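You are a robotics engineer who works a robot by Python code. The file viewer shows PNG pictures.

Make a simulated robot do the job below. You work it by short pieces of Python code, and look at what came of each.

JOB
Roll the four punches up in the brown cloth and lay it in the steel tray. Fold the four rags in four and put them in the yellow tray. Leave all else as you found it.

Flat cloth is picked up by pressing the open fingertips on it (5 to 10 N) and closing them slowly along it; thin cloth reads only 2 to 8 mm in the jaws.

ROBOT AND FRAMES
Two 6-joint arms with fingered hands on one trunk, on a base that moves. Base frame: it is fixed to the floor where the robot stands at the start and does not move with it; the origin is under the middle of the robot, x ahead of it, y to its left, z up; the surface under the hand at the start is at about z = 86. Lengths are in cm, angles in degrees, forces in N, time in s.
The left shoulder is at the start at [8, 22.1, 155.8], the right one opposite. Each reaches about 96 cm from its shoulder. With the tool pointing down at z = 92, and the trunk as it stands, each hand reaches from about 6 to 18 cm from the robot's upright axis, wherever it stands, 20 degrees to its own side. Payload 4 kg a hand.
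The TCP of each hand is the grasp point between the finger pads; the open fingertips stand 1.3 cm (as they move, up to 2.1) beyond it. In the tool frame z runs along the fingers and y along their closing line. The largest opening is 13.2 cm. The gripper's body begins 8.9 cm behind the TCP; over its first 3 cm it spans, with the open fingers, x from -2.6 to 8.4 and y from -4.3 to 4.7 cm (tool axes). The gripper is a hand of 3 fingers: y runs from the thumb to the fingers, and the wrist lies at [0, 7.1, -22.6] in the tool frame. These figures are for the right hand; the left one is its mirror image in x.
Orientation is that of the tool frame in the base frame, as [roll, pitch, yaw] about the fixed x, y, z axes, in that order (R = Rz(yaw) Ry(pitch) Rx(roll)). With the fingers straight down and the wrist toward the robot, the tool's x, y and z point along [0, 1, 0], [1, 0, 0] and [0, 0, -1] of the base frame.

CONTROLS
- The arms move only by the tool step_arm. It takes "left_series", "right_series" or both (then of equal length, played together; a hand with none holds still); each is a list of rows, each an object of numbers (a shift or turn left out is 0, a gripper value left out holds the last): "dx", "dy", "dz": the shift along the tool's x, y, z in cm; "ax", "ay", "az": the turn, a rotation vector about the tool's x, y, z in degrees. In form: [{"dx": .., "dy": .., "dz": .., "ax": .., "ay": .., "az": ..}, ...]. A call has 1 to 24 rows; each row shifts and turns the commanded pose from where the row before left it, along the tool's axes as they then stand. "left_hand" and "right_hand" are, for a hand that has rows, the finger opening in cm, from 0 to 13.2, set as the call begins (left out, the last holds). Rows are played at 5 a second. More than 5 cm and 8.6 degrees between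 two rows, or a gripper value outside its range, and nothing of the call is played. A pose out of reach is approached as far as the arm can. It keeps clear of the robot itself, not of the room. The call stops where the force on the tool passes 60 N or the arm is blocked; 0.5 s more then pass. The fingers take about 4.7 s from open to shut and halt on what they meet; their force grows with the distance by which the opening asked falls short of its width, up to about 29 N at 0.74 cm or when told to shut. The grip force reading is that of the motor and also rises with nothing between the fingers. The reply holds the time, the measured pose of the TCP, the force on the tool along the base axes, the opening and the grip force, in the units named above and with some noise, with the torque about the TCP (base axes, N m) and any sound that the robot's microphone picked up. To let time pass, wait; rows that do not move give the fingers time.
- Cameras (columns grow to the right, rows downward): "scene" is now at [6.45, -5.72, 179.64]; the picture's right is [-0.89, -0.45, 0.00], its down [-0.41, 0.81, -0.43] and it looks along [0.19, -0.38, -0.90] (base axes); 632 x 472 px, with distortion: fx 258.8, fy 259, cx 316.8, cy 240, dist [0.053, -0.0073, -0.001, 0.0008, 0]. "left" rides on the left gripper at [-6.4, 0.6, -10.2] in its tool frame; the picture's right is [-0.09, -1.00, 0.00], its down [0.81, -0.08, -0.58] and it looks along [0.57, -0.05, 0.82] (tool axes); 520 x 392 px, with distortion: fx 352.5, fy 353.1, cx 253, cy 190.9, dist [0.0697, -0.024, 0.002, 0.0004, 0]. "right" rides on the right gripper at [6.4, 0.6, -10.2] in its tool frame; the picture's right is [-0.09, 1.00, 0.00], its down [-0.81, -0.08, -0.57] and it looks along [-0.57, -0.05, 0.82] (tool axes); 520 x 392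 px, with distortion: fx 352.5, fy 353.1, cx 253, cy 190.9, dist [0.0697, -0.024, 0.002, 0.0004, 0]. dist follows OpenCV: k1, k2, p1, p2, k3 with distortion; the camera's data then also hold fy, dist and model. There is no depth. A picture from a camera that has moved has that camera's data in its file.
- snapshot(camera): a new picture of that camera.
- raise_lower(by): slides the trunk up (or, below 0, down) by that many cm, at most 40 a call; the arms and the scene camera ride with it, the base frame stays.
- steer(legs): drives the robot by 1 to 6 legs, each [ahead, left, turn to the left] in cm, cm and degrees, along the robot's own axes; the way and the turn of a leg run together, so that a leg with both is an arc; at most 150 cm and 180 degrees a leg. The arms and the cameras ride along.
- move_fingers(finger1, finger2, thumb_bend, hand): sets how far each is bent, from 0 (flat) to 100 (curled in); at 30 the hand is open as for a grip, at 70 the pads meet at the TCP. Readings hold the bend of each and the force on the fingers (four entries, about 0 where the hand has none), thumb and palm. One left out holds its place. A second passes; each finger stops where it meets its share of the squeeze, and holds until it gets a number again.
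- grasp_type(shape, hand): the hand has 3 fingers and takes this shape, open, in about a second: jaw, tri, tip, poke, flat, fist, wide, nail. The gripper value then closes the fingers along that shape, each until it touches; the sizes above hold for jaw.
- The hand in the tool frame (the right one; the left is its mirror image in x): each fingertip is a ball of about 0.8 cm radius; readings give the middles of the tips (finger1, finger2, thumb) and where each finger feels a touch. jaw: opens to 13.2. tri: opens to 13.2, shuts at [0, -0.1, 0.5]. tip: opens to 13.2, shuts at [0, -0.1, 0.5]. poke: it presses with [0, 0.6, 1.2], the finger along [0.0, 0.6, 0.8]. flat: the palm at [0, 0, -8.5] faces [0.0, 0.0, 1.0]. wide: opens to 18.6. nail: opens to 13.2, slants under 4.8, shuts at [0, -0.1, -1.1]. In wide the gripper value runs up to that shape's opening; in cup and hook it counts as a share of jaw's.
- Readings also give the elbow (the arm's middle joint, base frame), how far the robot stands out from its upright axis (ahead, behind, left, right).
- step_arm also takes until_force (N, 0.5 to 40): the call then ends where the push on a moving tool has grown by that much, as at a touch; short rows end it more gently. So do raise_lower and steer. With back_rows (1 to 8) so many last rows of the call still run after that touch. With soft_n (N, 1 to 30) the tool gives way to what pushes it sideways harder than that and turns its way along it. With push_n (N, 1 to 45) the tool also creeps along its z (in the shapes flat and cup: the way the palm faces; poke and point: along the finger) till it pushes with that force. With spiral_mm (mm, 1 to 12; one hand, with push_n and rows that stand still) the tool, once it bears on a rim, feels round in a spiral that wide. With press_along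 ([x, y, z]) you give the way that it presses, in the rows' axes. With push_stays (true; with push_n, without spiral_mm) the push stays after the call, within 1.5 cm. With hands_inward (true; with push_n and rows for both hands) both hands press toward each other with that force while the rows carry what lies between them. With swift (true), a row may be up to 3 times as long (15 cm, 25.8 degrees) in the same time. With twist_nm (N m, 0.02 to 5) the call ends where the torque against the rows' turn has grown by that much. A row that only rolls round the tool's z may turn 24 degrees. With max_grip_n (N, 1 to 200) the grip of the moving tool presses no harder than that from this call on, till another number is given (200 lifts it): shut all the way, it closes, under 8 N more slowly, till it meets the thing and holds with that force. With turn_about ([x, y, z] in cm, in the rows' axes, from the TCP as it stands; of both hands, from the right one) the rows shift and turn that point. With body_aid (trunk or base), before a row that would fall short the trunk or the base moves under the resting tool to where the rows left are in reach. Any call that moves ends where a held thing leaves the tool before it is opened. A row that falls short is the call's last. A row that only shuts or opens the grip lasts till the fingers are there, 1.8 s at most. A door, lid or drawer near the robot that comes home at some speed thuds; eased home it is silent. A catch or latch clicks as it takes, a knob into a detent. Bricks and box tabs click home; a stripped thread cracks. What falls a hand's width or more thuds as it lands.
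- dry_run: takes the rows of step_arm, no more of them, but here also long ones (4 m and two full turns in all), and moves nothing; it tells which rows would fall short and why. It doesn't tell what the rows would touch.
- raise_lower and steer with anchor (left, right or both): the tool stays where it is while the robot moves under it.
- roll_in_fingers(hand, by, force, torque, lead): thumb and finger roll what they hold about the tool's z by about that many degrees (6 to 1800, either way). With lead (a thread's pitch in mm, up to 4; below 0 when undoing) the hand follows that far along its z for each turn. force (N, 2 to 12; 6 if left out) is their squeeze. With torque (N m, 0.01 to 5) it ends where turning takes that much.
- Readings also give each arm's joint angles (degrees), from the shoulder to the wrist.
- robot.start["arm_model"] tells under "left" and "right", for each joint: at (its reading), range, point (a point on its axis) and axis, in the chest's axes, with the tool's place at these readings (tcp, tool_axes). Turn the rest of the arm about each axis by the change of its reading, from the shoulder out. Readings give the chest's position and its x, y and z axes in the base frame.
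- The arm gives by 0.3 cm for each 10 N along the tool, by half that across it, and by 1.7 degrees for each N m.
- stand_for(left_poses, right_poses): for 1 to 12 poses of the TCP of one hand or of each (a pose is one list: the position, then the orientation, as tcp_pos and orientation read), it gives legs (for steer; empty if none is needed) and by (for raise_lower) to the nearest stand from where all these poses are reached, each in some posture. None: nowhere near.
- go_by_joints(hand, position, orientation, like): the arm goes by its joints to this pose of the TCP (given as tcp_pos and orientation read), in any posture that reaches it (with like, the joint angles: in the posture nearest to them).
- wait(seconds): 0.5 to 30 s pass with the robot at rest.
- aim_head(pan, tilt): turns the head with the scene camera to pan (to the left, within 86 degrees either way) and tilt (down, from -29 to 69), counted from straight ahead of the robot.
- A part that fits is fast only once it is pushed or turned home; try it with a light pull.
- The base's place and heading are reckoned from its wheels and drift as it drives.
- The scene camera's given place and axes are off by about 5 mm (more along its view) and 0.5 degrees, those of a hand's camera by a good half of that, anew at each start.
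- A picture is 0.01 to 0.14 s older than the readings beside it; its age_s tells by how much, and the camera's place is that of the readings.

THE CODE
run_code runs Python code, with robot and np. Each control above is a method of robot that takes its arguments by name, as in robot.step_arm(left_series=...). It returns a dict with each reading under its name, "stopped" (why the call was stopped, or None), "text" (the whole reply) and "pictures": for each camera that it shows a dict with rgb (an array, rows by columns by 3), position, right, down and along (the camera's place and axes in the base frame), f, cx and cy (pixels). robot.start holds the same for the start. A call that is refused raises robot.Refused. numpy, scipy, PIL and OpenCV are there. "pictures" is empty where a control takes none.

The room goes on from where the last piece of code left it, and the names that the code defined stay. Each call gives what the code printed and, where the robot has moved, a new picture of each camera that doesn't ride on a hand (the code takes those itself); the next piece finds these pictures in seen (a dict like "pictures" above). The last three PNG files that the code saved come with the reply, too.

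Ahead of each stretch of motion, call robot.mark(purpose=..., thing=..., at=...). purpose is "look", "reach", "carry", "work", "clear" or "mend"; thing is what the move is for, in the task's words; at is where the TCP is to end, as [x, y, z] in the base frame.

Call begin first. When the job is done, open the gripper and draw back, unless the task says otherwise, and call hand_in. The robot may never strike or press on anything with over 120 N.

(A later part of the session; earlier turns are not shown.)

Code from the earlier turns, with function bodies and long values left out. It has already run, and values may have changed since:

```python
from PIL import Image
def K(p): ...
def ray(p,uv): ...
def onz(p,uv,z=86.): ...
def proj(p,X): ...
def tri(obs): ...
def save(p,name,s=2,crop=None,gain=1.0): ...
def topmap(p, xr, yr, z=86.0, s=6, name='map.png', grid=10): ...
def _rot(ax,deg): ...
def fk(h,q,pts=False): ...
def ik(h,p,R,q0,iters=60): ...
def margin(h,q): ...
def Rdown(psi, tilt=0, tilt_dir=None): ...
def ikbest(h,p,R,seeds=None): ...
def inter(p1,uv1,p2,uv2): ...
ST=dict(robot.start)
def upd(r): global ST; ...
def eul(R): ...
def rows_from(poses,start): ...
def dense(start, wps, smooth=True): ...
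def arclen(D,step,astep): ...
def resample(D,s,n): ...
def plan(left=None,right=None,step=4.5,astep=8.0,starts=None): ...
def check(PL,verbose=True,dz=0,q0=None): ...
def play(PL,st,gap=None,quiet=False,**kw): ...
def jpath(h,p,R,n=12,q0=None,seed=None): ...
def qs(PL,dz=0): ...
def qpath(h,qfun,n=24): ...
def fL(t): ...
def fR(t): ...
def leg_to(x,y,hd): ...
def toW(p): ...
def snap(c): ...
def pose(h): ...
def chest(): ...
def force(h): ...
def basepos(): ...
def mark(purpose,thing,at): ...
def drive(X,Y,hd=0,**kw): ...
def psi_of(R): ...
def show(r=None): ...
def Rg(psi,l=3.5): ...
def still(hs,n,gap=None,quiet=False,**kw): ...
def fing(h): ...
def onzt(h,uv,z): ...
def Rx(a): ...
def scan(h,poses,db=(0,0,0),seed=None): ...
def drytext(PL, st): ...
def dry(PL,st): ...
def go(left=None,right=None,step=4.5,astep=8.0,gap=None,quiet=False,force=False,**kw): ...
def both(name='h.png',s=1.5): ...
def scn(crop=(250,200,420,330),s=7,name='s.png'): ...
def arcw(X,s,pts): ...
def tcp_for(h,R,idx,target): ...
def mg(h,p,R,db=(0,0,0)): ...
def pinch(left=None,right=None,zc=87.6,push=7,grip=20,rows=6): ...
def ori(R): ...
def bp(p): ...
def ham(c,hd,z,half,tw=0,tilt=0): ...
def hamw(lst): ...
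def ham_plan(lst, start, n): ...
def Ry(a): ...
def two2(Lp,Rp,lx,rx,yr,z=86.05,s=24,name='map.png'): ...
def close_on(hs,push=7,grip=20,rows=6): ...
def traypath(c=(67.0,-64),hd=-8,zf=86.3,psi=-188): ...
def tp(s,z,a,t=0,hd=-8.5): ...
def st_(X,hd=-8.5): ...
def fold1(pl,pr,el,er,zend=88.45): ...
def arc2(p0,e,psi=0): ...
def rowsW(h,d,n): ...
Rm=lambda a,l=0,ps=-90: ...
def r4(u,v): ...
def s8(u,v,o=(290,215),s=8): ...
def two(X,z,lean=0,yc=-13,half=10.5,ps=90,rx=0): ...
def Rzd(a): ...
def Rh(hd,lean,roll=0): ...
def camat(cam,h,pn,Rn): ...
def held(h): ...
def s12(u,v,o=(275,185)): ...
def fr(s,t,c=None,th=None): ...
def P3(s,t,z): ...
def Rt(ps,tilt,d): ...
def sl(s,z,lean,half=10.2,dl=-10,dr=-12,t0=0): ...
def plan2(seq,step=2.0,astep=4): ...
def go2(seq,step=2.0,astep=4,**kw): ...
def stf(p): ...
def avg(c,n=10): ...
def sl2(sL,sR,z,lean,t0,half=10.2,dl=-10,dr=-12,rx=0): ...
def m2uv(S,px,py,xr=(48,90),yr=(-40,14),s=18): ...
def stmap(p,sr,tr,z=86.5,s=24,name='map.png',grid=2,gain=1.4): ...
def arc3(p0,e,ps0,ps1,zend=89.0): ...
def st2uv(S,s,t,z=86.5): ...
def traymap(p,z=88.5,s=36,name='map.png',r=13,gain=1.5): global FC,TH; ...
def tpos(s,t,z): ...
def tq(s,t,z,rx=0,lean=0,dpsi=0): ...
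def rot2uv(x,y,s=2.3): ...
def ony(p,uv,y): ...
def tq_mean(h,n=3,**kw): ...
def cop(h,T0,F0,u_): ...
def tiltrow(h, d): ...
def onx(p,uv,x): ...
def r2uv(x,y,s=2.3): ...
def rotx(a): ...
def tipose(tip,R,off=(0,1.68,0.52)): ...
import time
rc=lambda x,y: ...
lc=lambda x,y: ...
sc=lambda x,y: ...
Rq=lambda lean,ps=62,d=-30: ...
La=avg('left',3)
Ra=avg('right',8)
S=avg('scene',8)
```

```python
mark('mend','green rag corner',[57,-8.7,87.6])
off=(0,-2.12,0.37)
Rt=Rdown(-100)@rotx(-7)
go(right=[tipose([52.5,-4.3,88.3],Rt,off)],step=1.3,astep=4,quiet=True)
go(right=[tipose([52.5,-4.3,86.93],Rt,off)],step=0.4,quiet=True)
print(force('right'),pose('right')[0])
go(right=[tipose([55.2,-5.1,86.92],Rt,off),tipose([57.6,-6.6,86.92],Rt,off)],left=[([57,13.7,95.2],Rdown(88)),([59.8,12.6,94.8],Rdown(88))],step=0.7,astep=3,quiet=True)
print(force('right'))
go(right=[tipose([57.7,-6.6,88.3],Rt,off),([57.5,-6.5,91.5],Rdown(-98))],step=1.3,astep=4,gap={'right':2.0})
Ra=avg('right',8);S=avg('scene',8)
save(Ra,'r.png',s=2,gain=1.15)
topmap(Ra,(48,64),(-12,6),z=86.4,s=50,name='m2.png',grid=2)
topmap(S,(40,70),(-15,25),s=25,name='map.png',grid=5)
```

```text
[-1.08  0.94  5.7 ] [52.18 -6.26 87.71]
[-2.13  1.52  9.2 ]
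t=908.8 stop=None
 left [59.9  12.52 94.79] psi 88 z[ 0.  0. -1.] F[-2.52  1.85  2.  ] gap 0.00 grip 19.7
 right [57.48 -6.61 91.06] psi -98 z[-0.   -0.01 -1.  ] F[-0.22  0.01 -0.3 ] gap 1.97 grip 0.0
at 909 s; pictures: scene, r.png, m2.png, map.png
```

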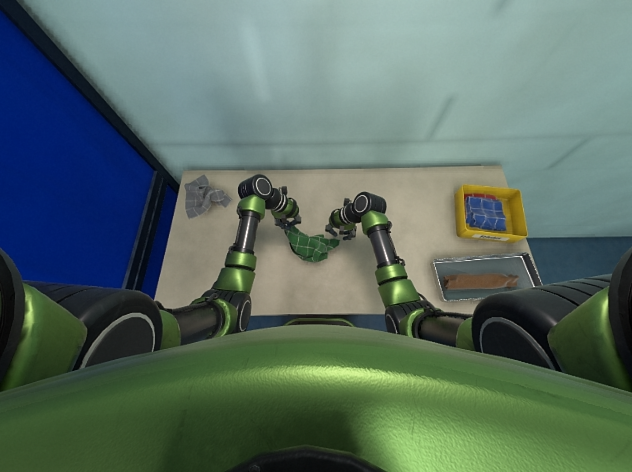

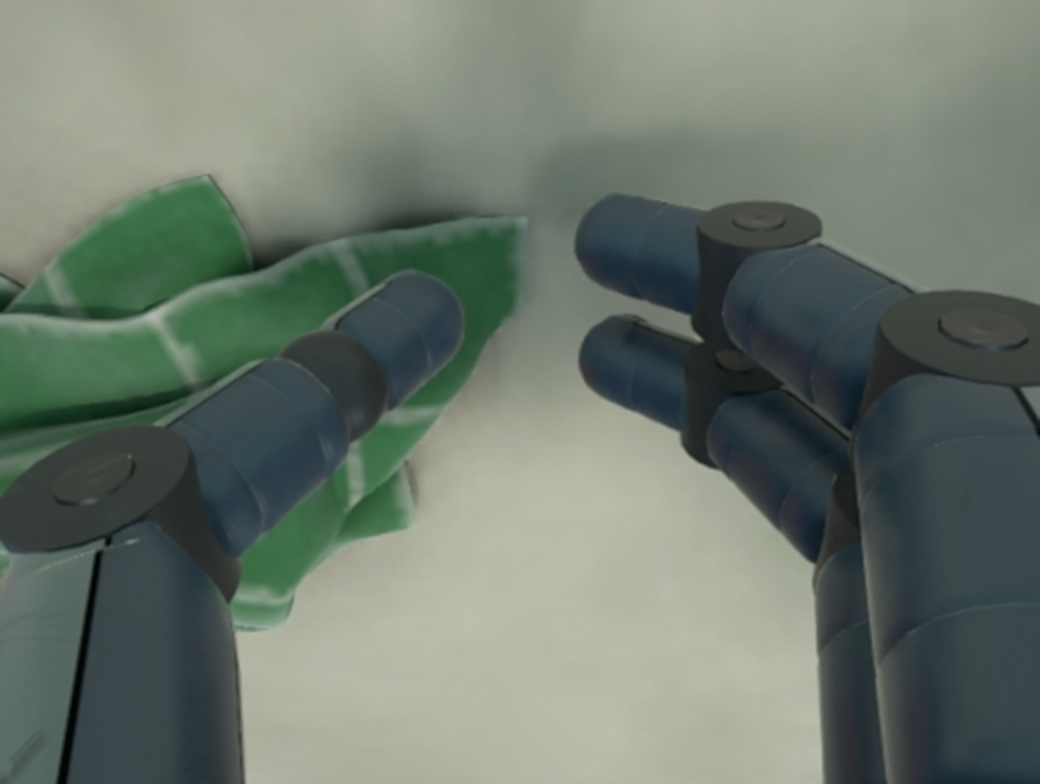

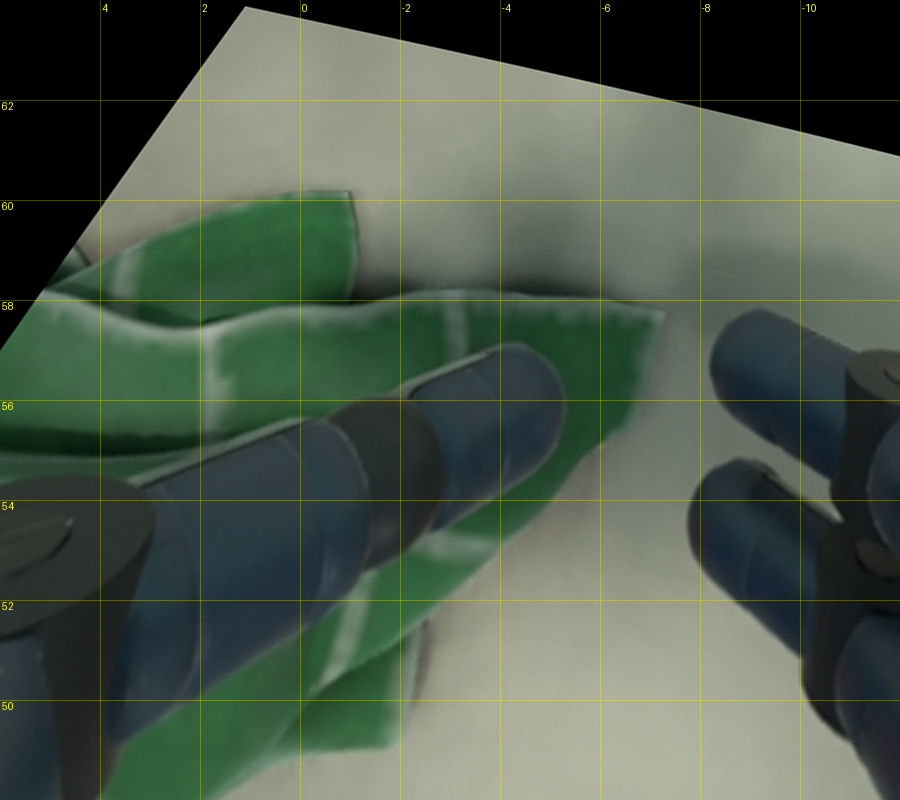

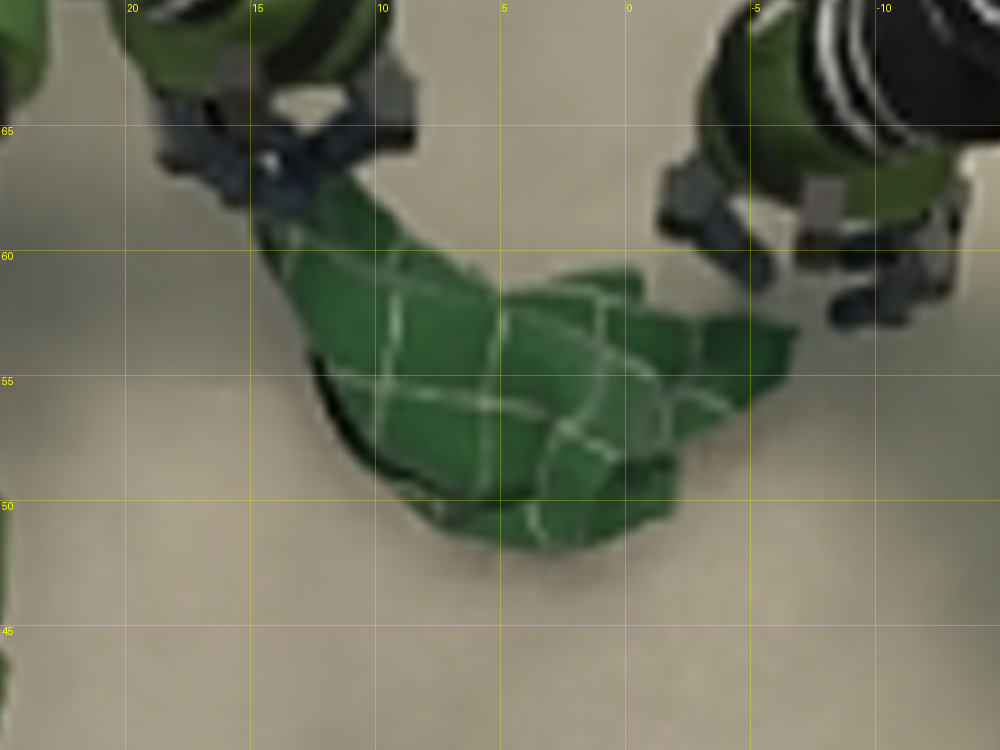

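```python
mark('reach','green rag corner',[56.85,-4.0,87.6])
go(right=[([56.9,-4.3,89.6],Rdown(-100))],step=1.0,astep=4,gap={'right':2.4},quiet=True)
pinch(right=([56.85,-4.0],Rdown(-100)))
print(held('right'))
mark('work','green rag',[58,-6.5,93.5])
go(right=[([57,-4.5,90],Rdown(-99)),([58,-6.3,93.5],Rdown(-95))],step=1.3)
print(held('right'),held('left'));fing('right')
La=avg('left',3);Ra=avg('right',3);save(np.hstack([La['rgb'],Ra['rgb']]),'h.png',s=1.7,gain=1.15)
```

```text
pressed {'right': (array([56.85, -3.98, 87.48]), array([-0.89, -0.99,  7.  ]))}
t=916.7 stop=None
 left [59.87 12.53 94.85] psi 88 z[ 0.  0. -1.] F[-1.87  1.38  1.9 ] gap 0.00 grip 20.2
 right [56.9  -3.91 87.57] psi -100 z[ 0. -0. -1.] F[0.34 0.61 4.9 ] gap 0.00 grip 20.1
1.5
t=918.6 stop=None
 left [59.88 12.51 94.84] psi 88 z[ 0.  0. -1.] F[-1.99  1.56  2.5 ] gap 0.00 grip 20.3
 right [57.92 -6.32 93.21] psi -95 z[ 0. -0. -1.] F[-0.16  0.54 -0.8 ] gap 0.00 grip 19.4
1.1 0.77
right forces [0.0, 0.0, 0.1, 0.0, 0.0, 0.1] tips [[1.17, 0.51, 0.46], [-1.21, 0.6, 0.48], [-0.08, -0.55, 0.33]] bend [71.0, 71.0, 70.0] touch [None, None, [-0.27, -0.92, 1.6]]
at 919 s; pictures: scene, h.png
```

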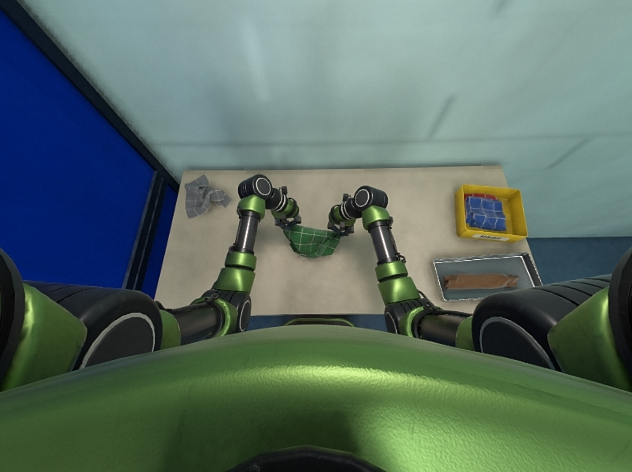

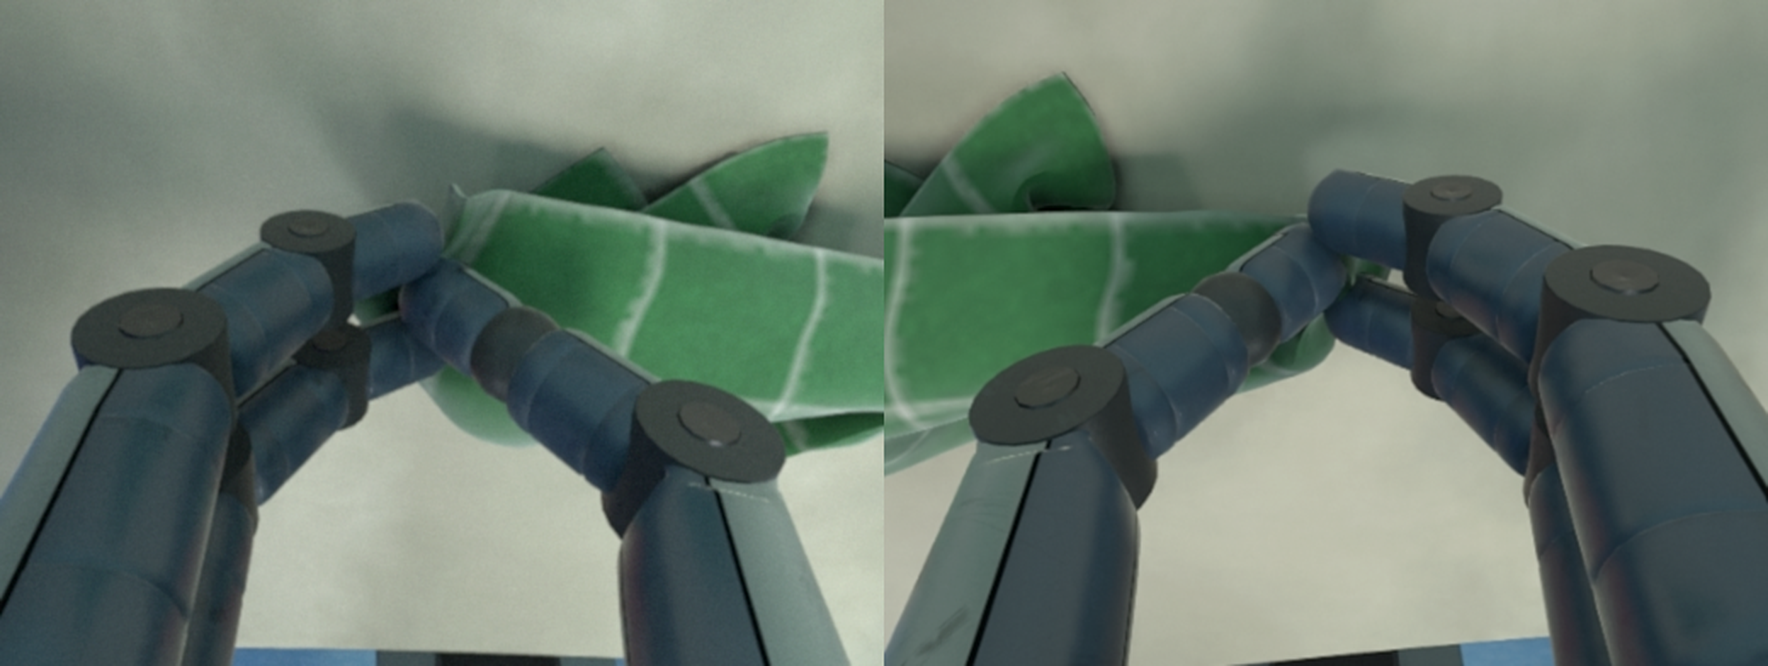

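```python
mark('work','green rag',[65,0,116])
H=9.25
seq=[two(59.5,98,3,2.6,H),two(62,107,13,1.5,H),two(65,116,24,0.5,H)]
PL,st=plan2(seq,2.0,4);print(drytext(PL,st));check(PL)
go2(seq,2.0,4)
print(held('right'),held('left'))
time.sleep(1)
La=avg('left',4);Ra=avg('right',4);S=avg('scene',8);save(np.hstack([La['rgb'],Ra['rgb']]),'h.png',s=1.7,gain=1.15)
uvS=proj(S,[[63,0,103]])[0];x0,y0=int(uvS[0])-55,int(uvS[1])-55
save(S,'s.png',s=9,crop=(x0,y0,x0+110,y0+110),gain=1.4)
```

```text
every row is in reach
left rows 13 min margin 21 err 0.02 maxjump 3 end q [-11.   8.   0. 119.  35. -94. 105.]
right rows 13 min margin 19 err 0.00 maxjump 3 end q [ -7.   7.   0. 119.  37. -96. 102.]
t=922.4 stop=None
 left [ 65.     9.8  116.03] psi 90 z[ 0.41  0.   -0.91] F[-2.99  3.48  2.  ] gap 0.00 grip 19.4
 right [ 65.08  -8.77 115.94] psi -90 z[ 0.4   0.01 -0.92] F[-0.04  0.14 -1.4 ] gap 0.00 grip 19.9
1.1 0.77
at 924 s; pictures: scene, h.png, s.png
```

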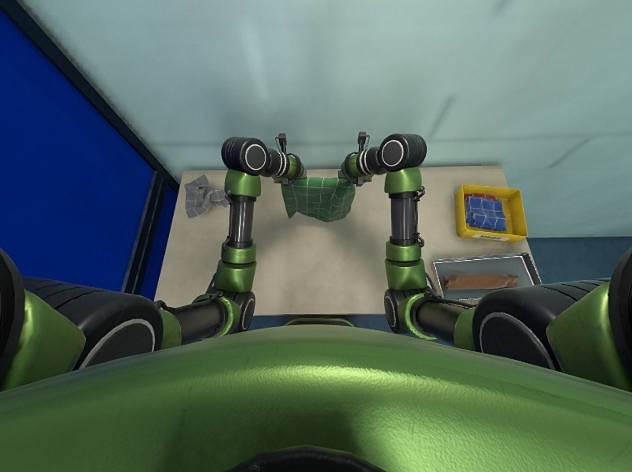

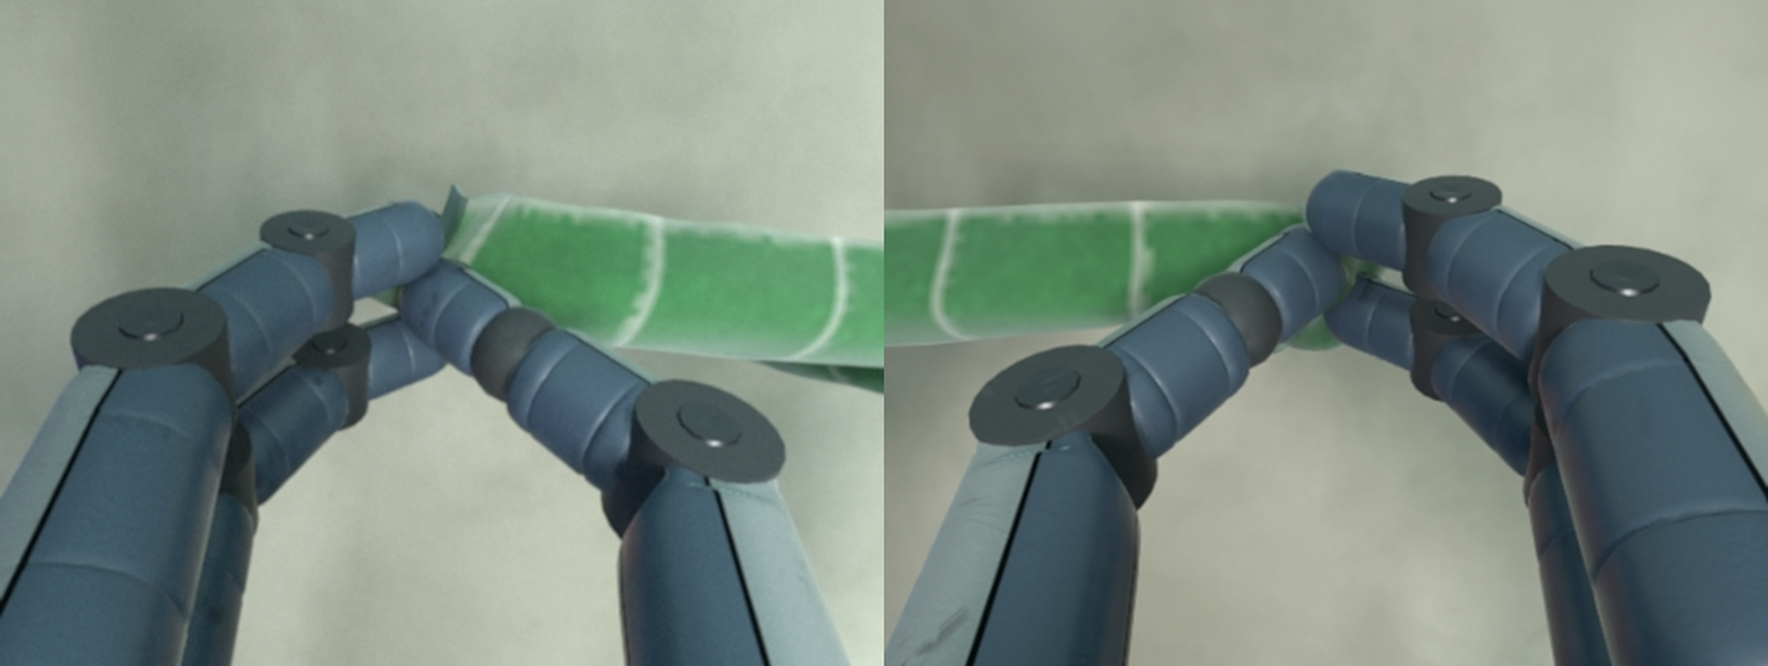

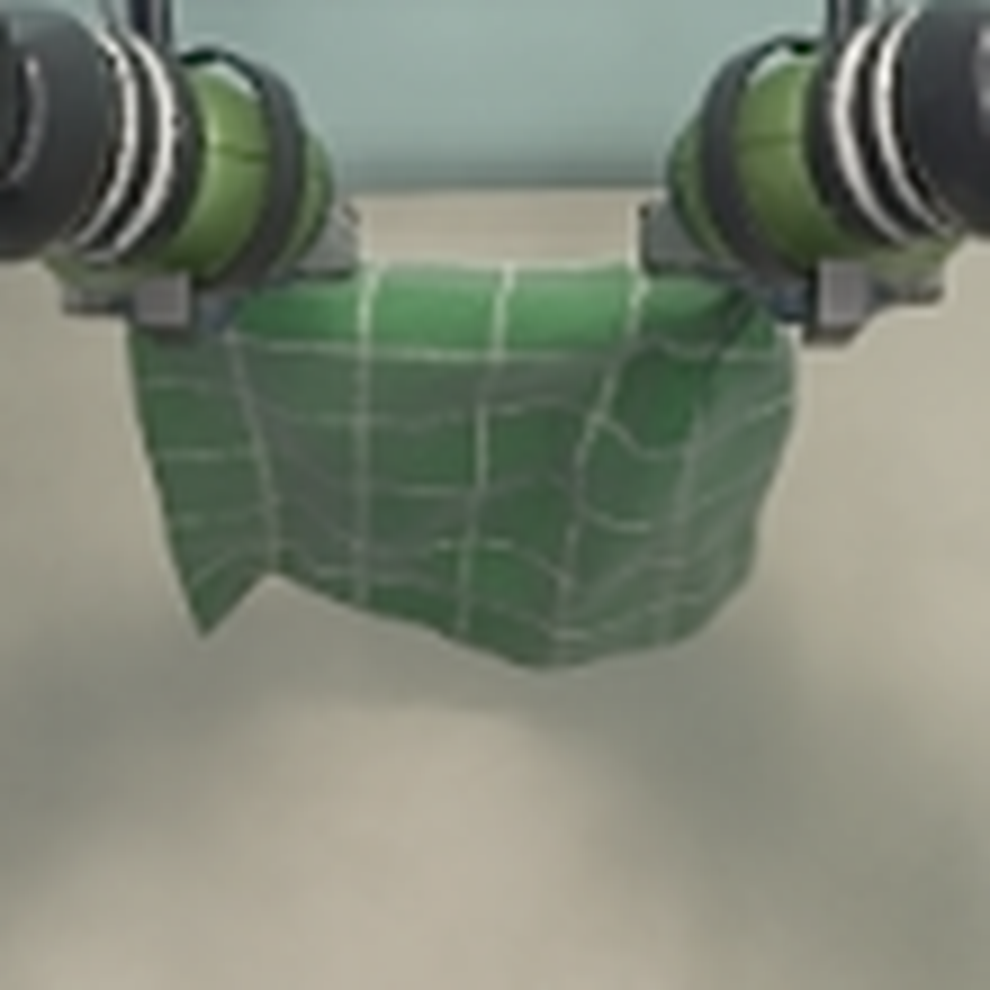

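```python
mark('work','green rag',[47,0.5,101])
seq=[two(64.5,112.5,24,0.5,H),two(61,109.6,24,0.5,H),two(56,106.8,23,0.5,H),two(51,103.8,22,0.5,H),two(47,101,20,0.5,H)]
PL,st=plan2(seq,1.5,4);print(drytext(PL,st));check(PL)
go2(seq,1.5,4)
print(held('right'),held('left'))
La=avg('left',4);Ra=avg('right',4);S=avg('scene',8);save(np.hstack([La['rgb'],Ra['rgb']]),'h.png',s=1.7,gain=1.15)
topmap(S,(35,70),(-22,22),s=22,name='map.png',grid=5)
```

```text
every row is in reach
left rows 17 min margin 23 err 0.02 maxjump 3 end q [-19. -24.   0. 124.  34. -71.  99.]
right rows 17 min margin 20 err 0.00 maxjump 2 end q [-11. -25.   0. 124.  37. -75.  92.]
t=928.6 stop=None
 left [ 46.91   9.76 101.02] psi 90 z[ 0.34 -0.   -0.94] F[-2.6   3.15  1.9 ] gap 0.00 grip 19.5
 right [ 47.04  -8.7  100.97] psi -90 z[ 0.35 -0.   -0.94] F[ 0.17 -0.32 -0.8 ] gap 0.00 grip 19.9
1.1 0.77
at 930 s; pictures: scene, h.png, map.png
```

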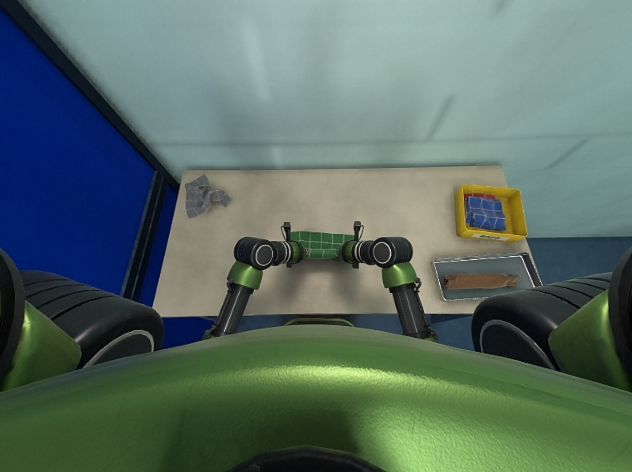

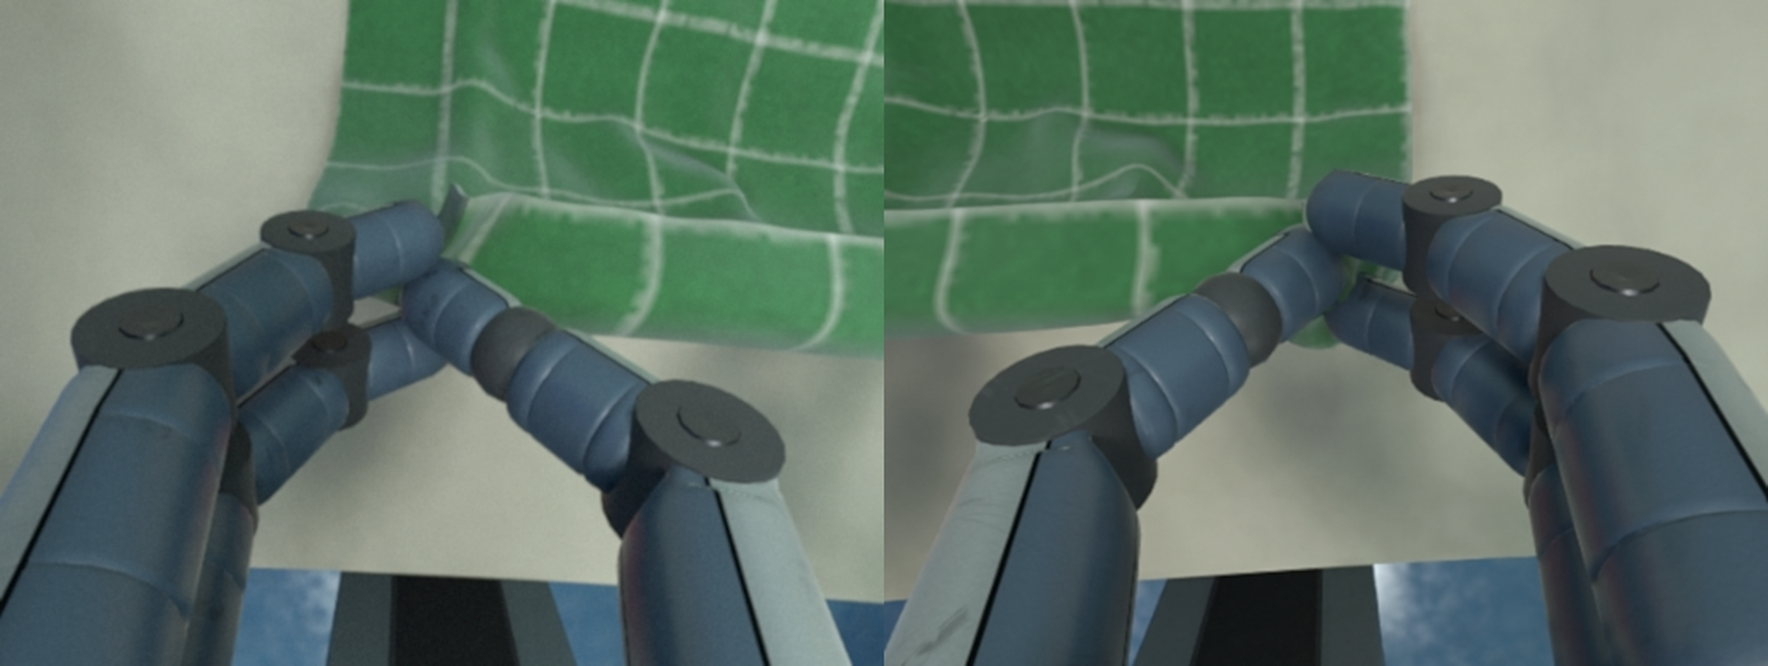

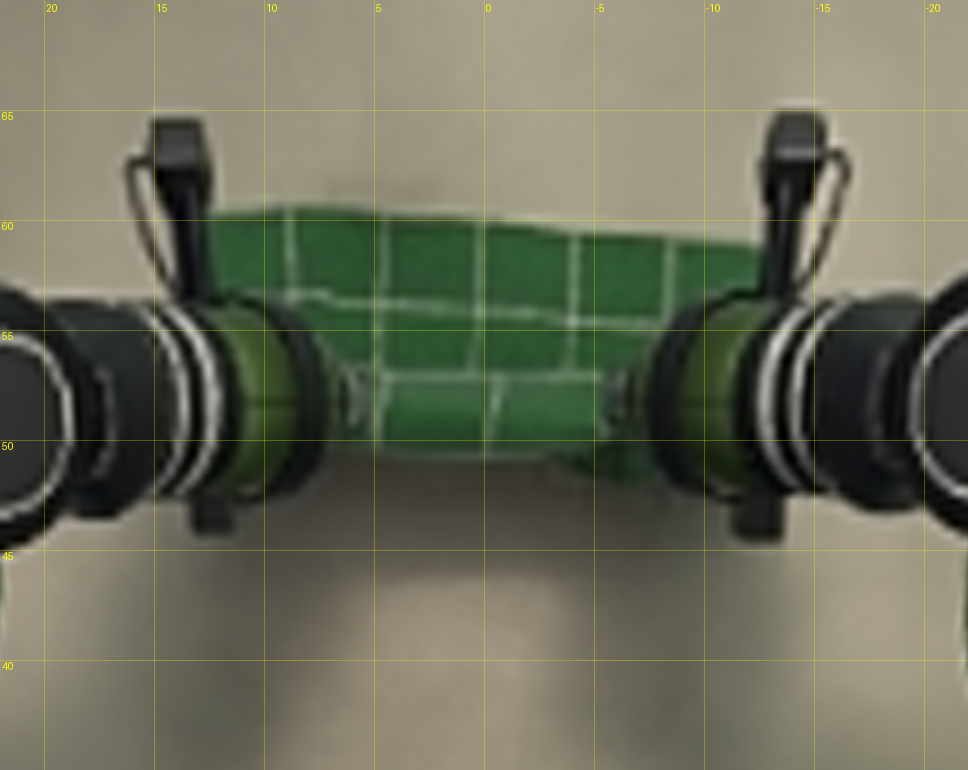

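```python
a=topmap(La,(42,64),(-2,18),z=86.15,s=36,name=None,grid=2);b=topmap(Ra,(42,64),(-18,2),z=86.15,s=36,name=None,grid=2)
Image.fromarray(np.hstack([np.array(a),np.array(b)])).save('m2.png')
```

```text
at 930 s; pictures: m2.png
```

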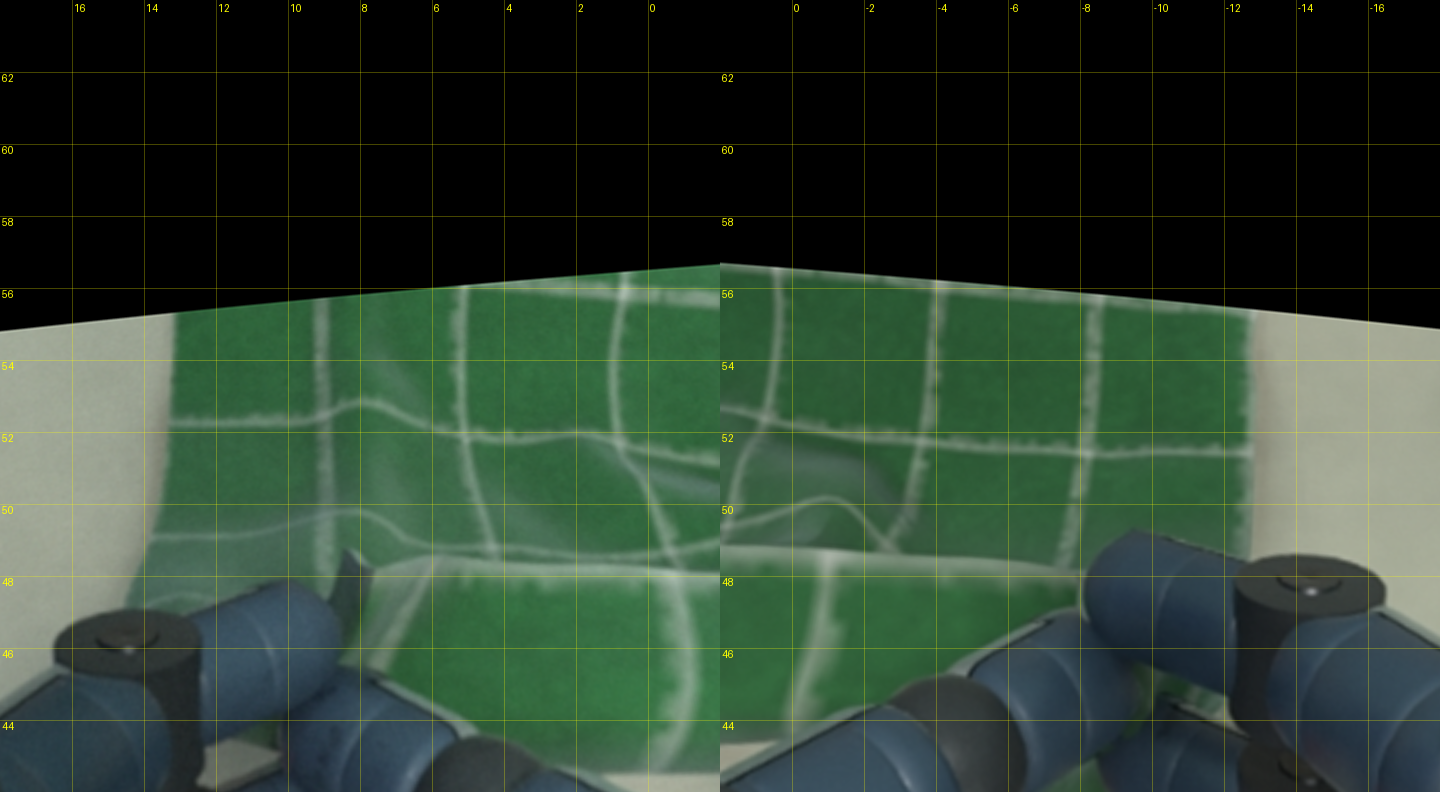

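```python
def tw(X,z,lean,yc,half,th):
    c,s=np.cos(np.radians(th)),np.sin(np.radians(th))
    return ([X-s*half,yc+c*half,z],Rzd(th)@Ry(lean)@Rdown(90)),([X+s*half,yc-c*half,z],Rzd(th)@Ry(lean)@Rdown(-90))
mark('work','green rag',[58.9,0.9,88.7])
seq=[tw(47.6,98,22,0.6,H,-1),tw(50,96.2,25,0.7,H,-2),tw(53.5,93.9,23,0.8,H,-2.5),tw(56.5,91.3,15,0.9,H,-2.5),tw(58.6,88.9,7,0.9,H,-2.5)]
PL,st=plan2(seq,1.2,3);print(drytext(PL,st));check(PL)
go2(seq,1.2,3)
La=avg('left',4);Ra=avg('right',4);S=avg('scene',8);save(np.hstack([La['rgb'],Ra['rgb']]),'h.png',s=1.7,gain=1.15)
topmap(S,(35,70),(-22,22),s=22,name='map.png',grid=5)
```

```text
every row is in reach
left rows 15 min margin 26 err 0.00 maxjump 5 end q [-10.   3.   0.  81.  40. -75.  87.]
right rows 15 min margin 25 err 0.02 maxjump 5 end q [ -7.   1.   0.  83.  40. -74.  89.]
t=933.4 stop=None
 left [59.01 10.06 88.84] psi 87 z[ 0.12 -0.01 -0.99] F[-2.59  2.35  2.8 ] gap 0.00 grip 20.4
 right [58.18 -8.39 88.89] psi -93 z[ 0.12 -0.01 -0.99] F[-0.21  0.23 -0.3 ] gap 0.00 grip 19.6
at 934 s; pictures: scene, h.png, map.png
```

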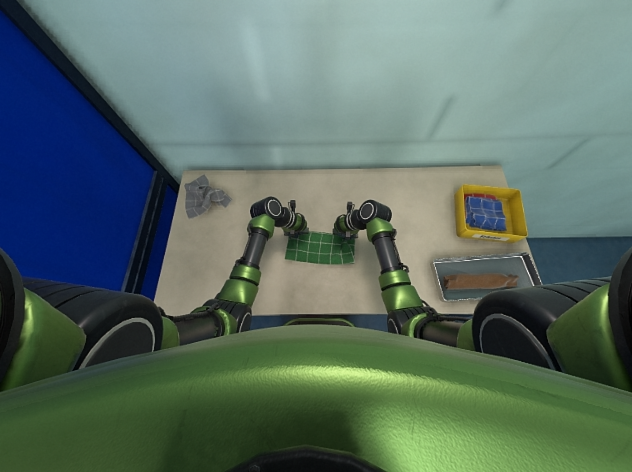

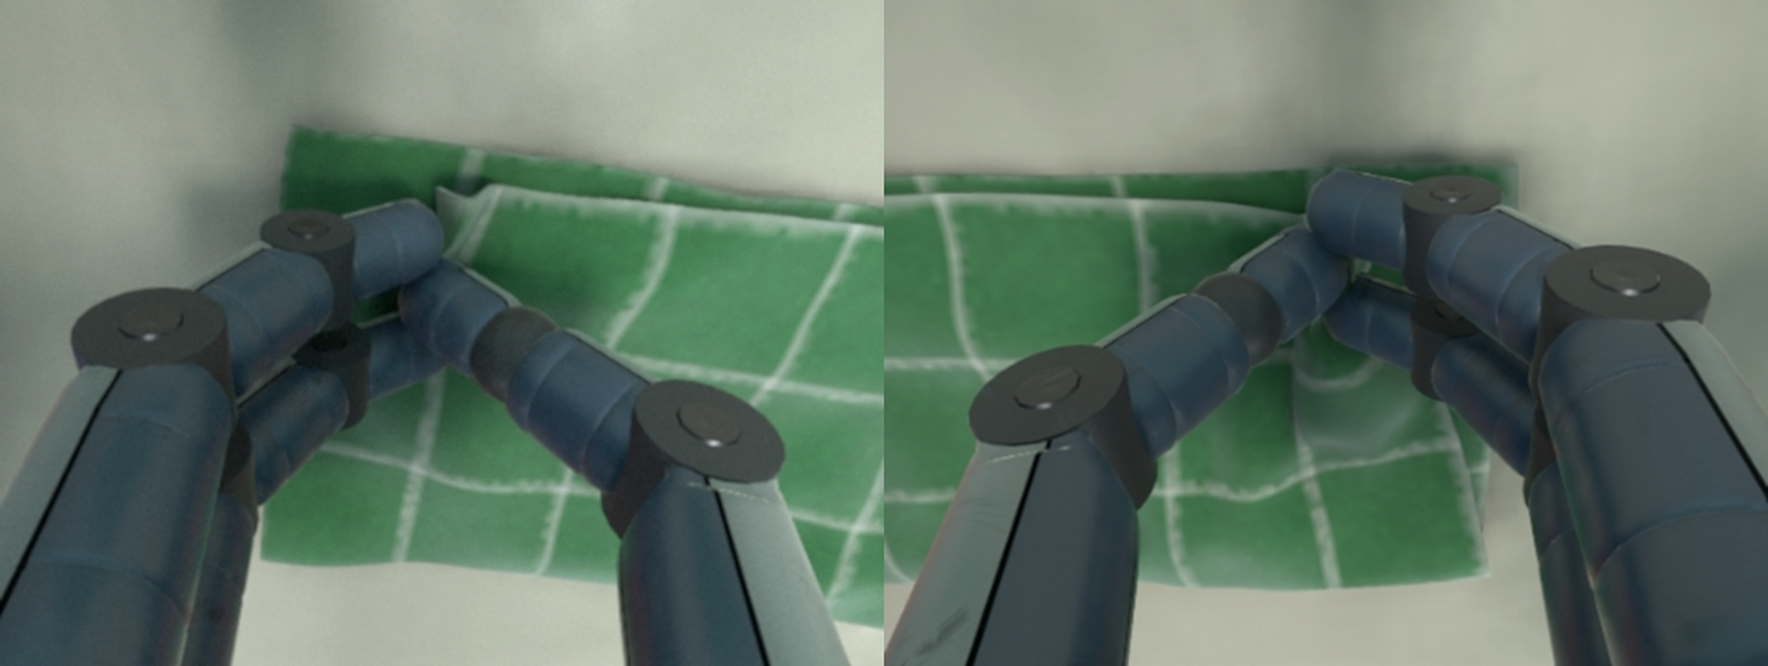

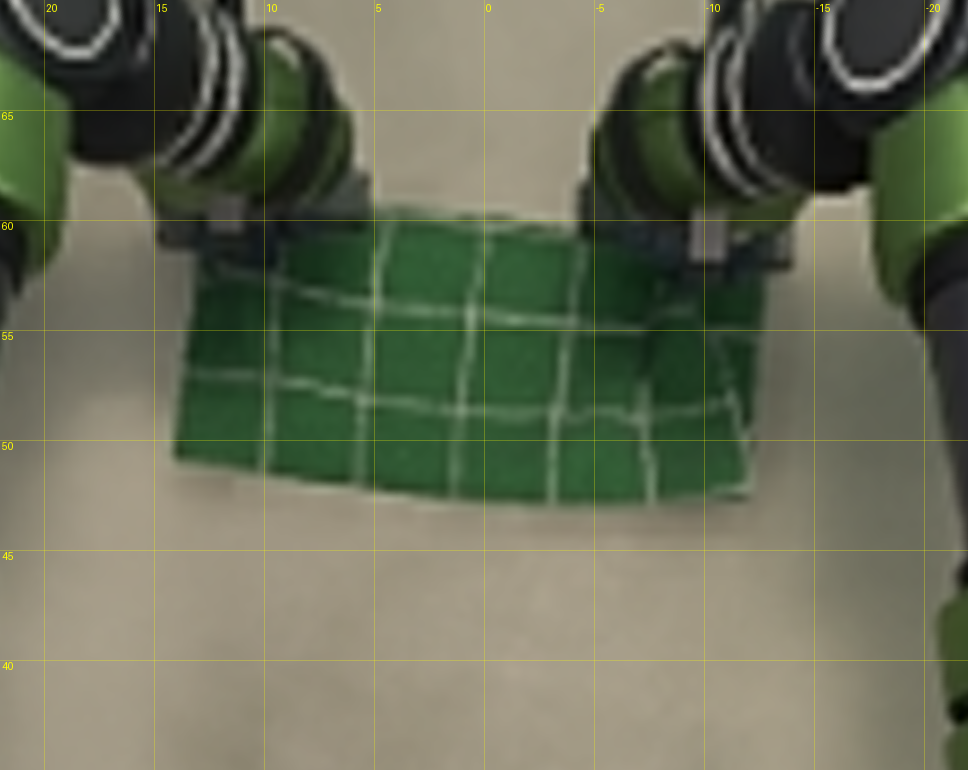

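```python
mark('clear','green rag',[58.6,-13,92])
RL=Rdown(87.5);RR=Rdown(-92.5)
go(left=[([59.35,10.2,88.5],RL)],right=[([58.45,-8.6,88.5],RR)],step=0.1,astep=1.4,gap={'left':3.4,'right':3.4},quiet=True)
print(ST['left_finger_gap'],ST['right_finger_gap'])
go(left=[([59.3,11,87.95],RL),([59.4,14,87.92],RL),([59.4,15.5,89],RL),([58,15,93],RL),([56.5,13.5,96],RL)],
   right=[([58.3,-9.4,87.95],RR),([58.1,-13,87.92],RR),([58,-14.3,89],RR),([56.2,-13,92.5],RR),([54.5,-11,94.5],RR)],step=0.9,astep=3)
La=avg('left',4);Ra=avg('right',4);S=avg('scene',8);save(np.hstack([La['rgb'],Ra['rgb']]),'h.png',s=1.7,gain=1.15)
topmap(S,(35,70),(-22,22),s=22,name='map.png',grid=5)
topmap(Ra,(44,64),(-18,2),z=86.4,s=40,name='m2.png',grid=2)
```

```text
3.36 3.42
t=939.7 stop=None
 left [56.42 13.49 96.  ] psi 87 z[-0. -0. -1.] F[-1.81  1.69  2.3 ] gap 3.31 grip 0.1
 right [ 54.56 -11.04  94.48] psi -93 z[ 0.  0. -1.] F[ 0.17 -0.1  -0.5 ] gap 3.42 grip 0.1
at 940 s; pictures: scene, h.png, map.png, m2.png
```

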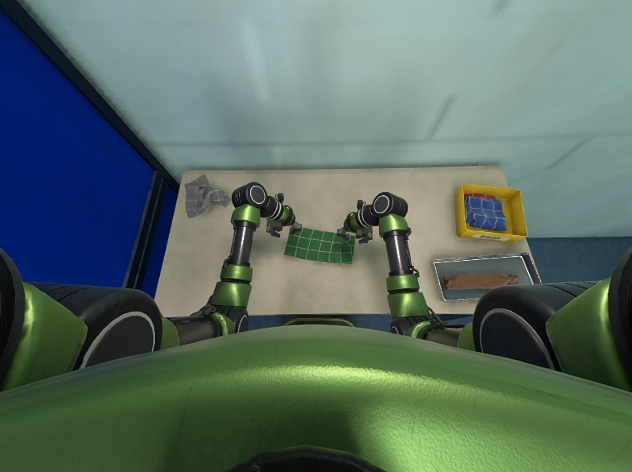

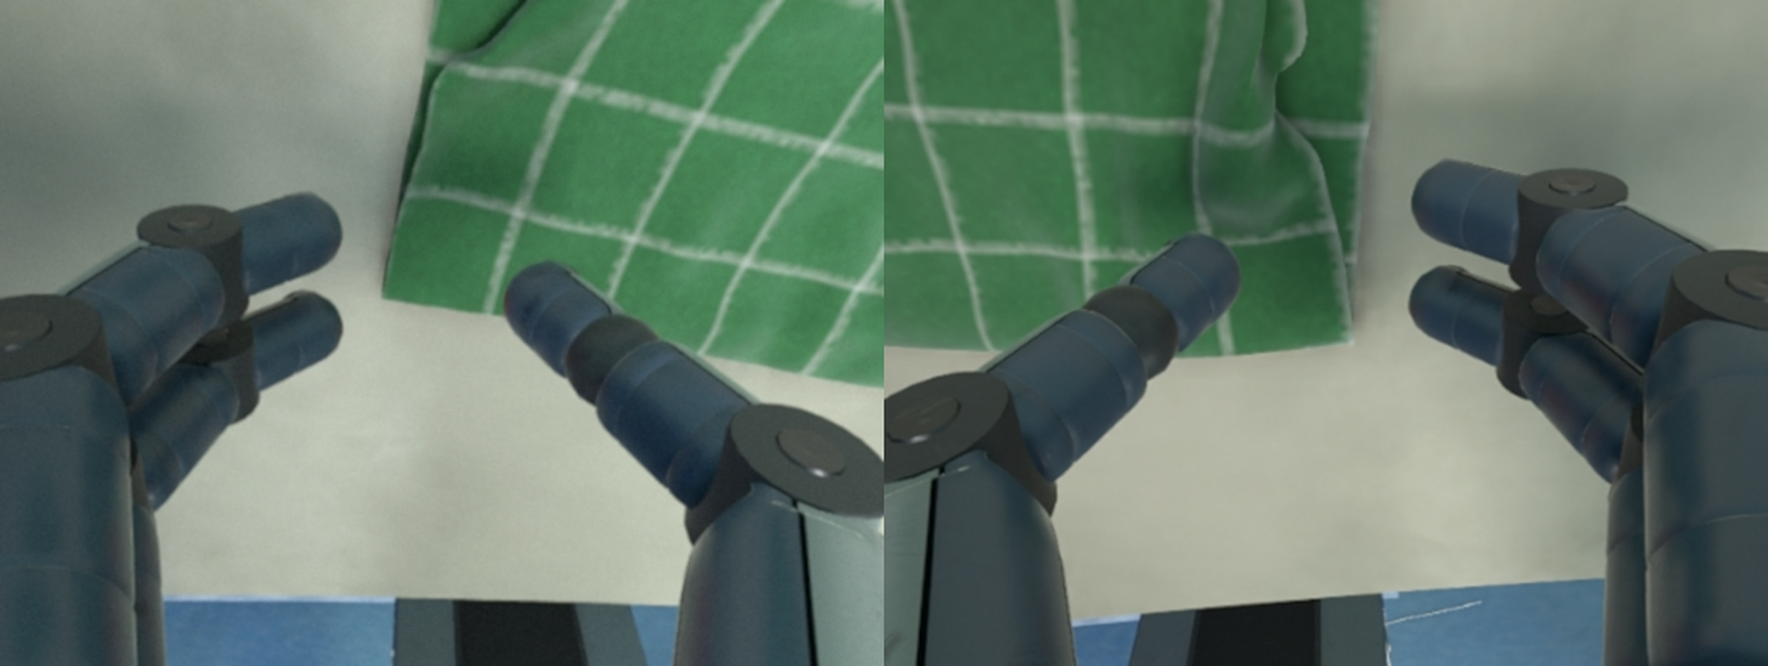

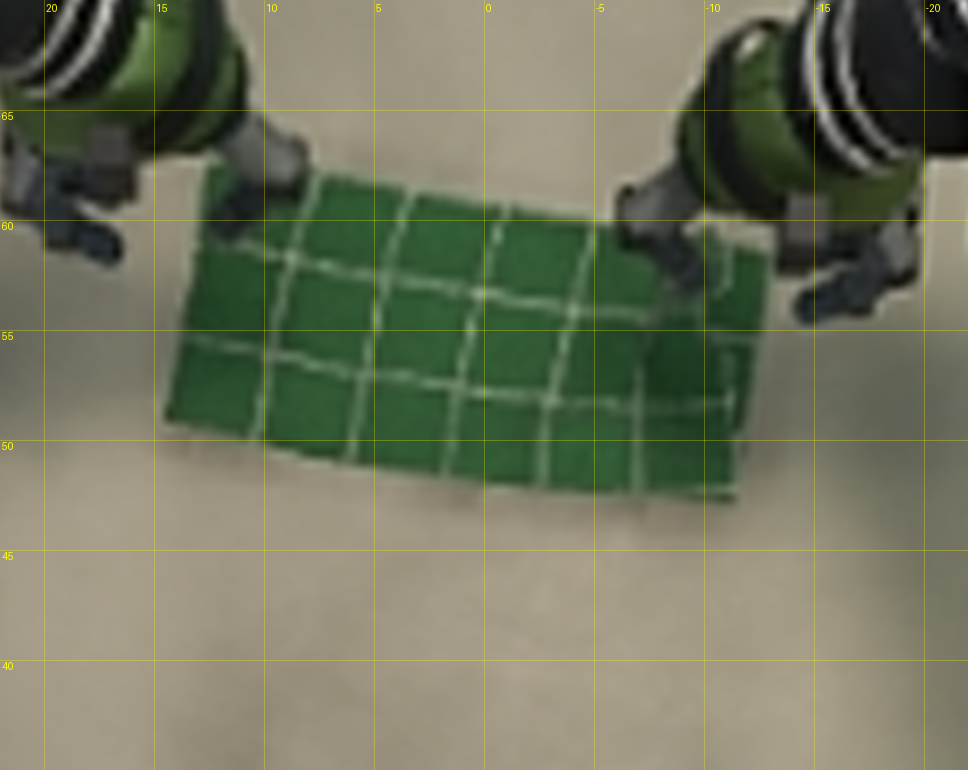

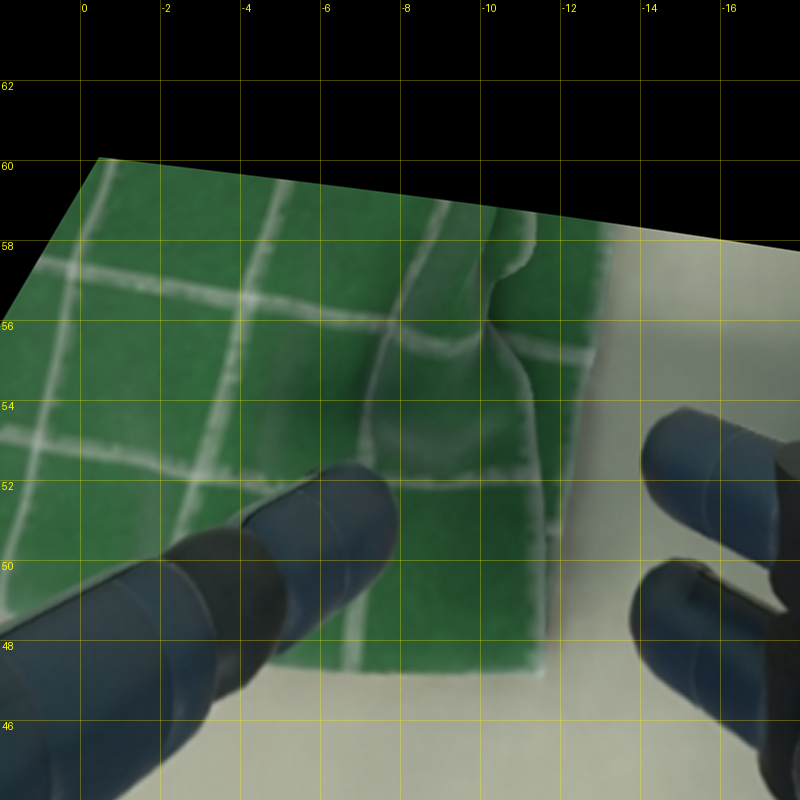

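```python
mark('reach','green rag corners',[59,-10.5,93])
go(left=[([61.5,12.5,93.5],Rdown(82))],right=[([58.5,-11.5,93.5],Rdown(-98))],step=1.5,astep=4,gap={'left':3.4,'right':3.4},quiet=True)
La=avg('left',8);Ra=avg('right',8);S=avg('scene',8);save(np.hstack([La['rgb'],Ra['rgb']]),'h.png',s=1.7,gain=1.25)
a=topmap(La,(50,68),(2,18),z=86.6,s=45,name=None,grid=2);b=topmap(Ra,(50,68),(-18,-2),z=86.6,s=45,name=None,grid=2)
Image.fromarray(np.hstack([np.array(a),np.array(b)])).save('m2.png')
```

```text
at 941 s; pictures: scene, h.png, m2.png
```

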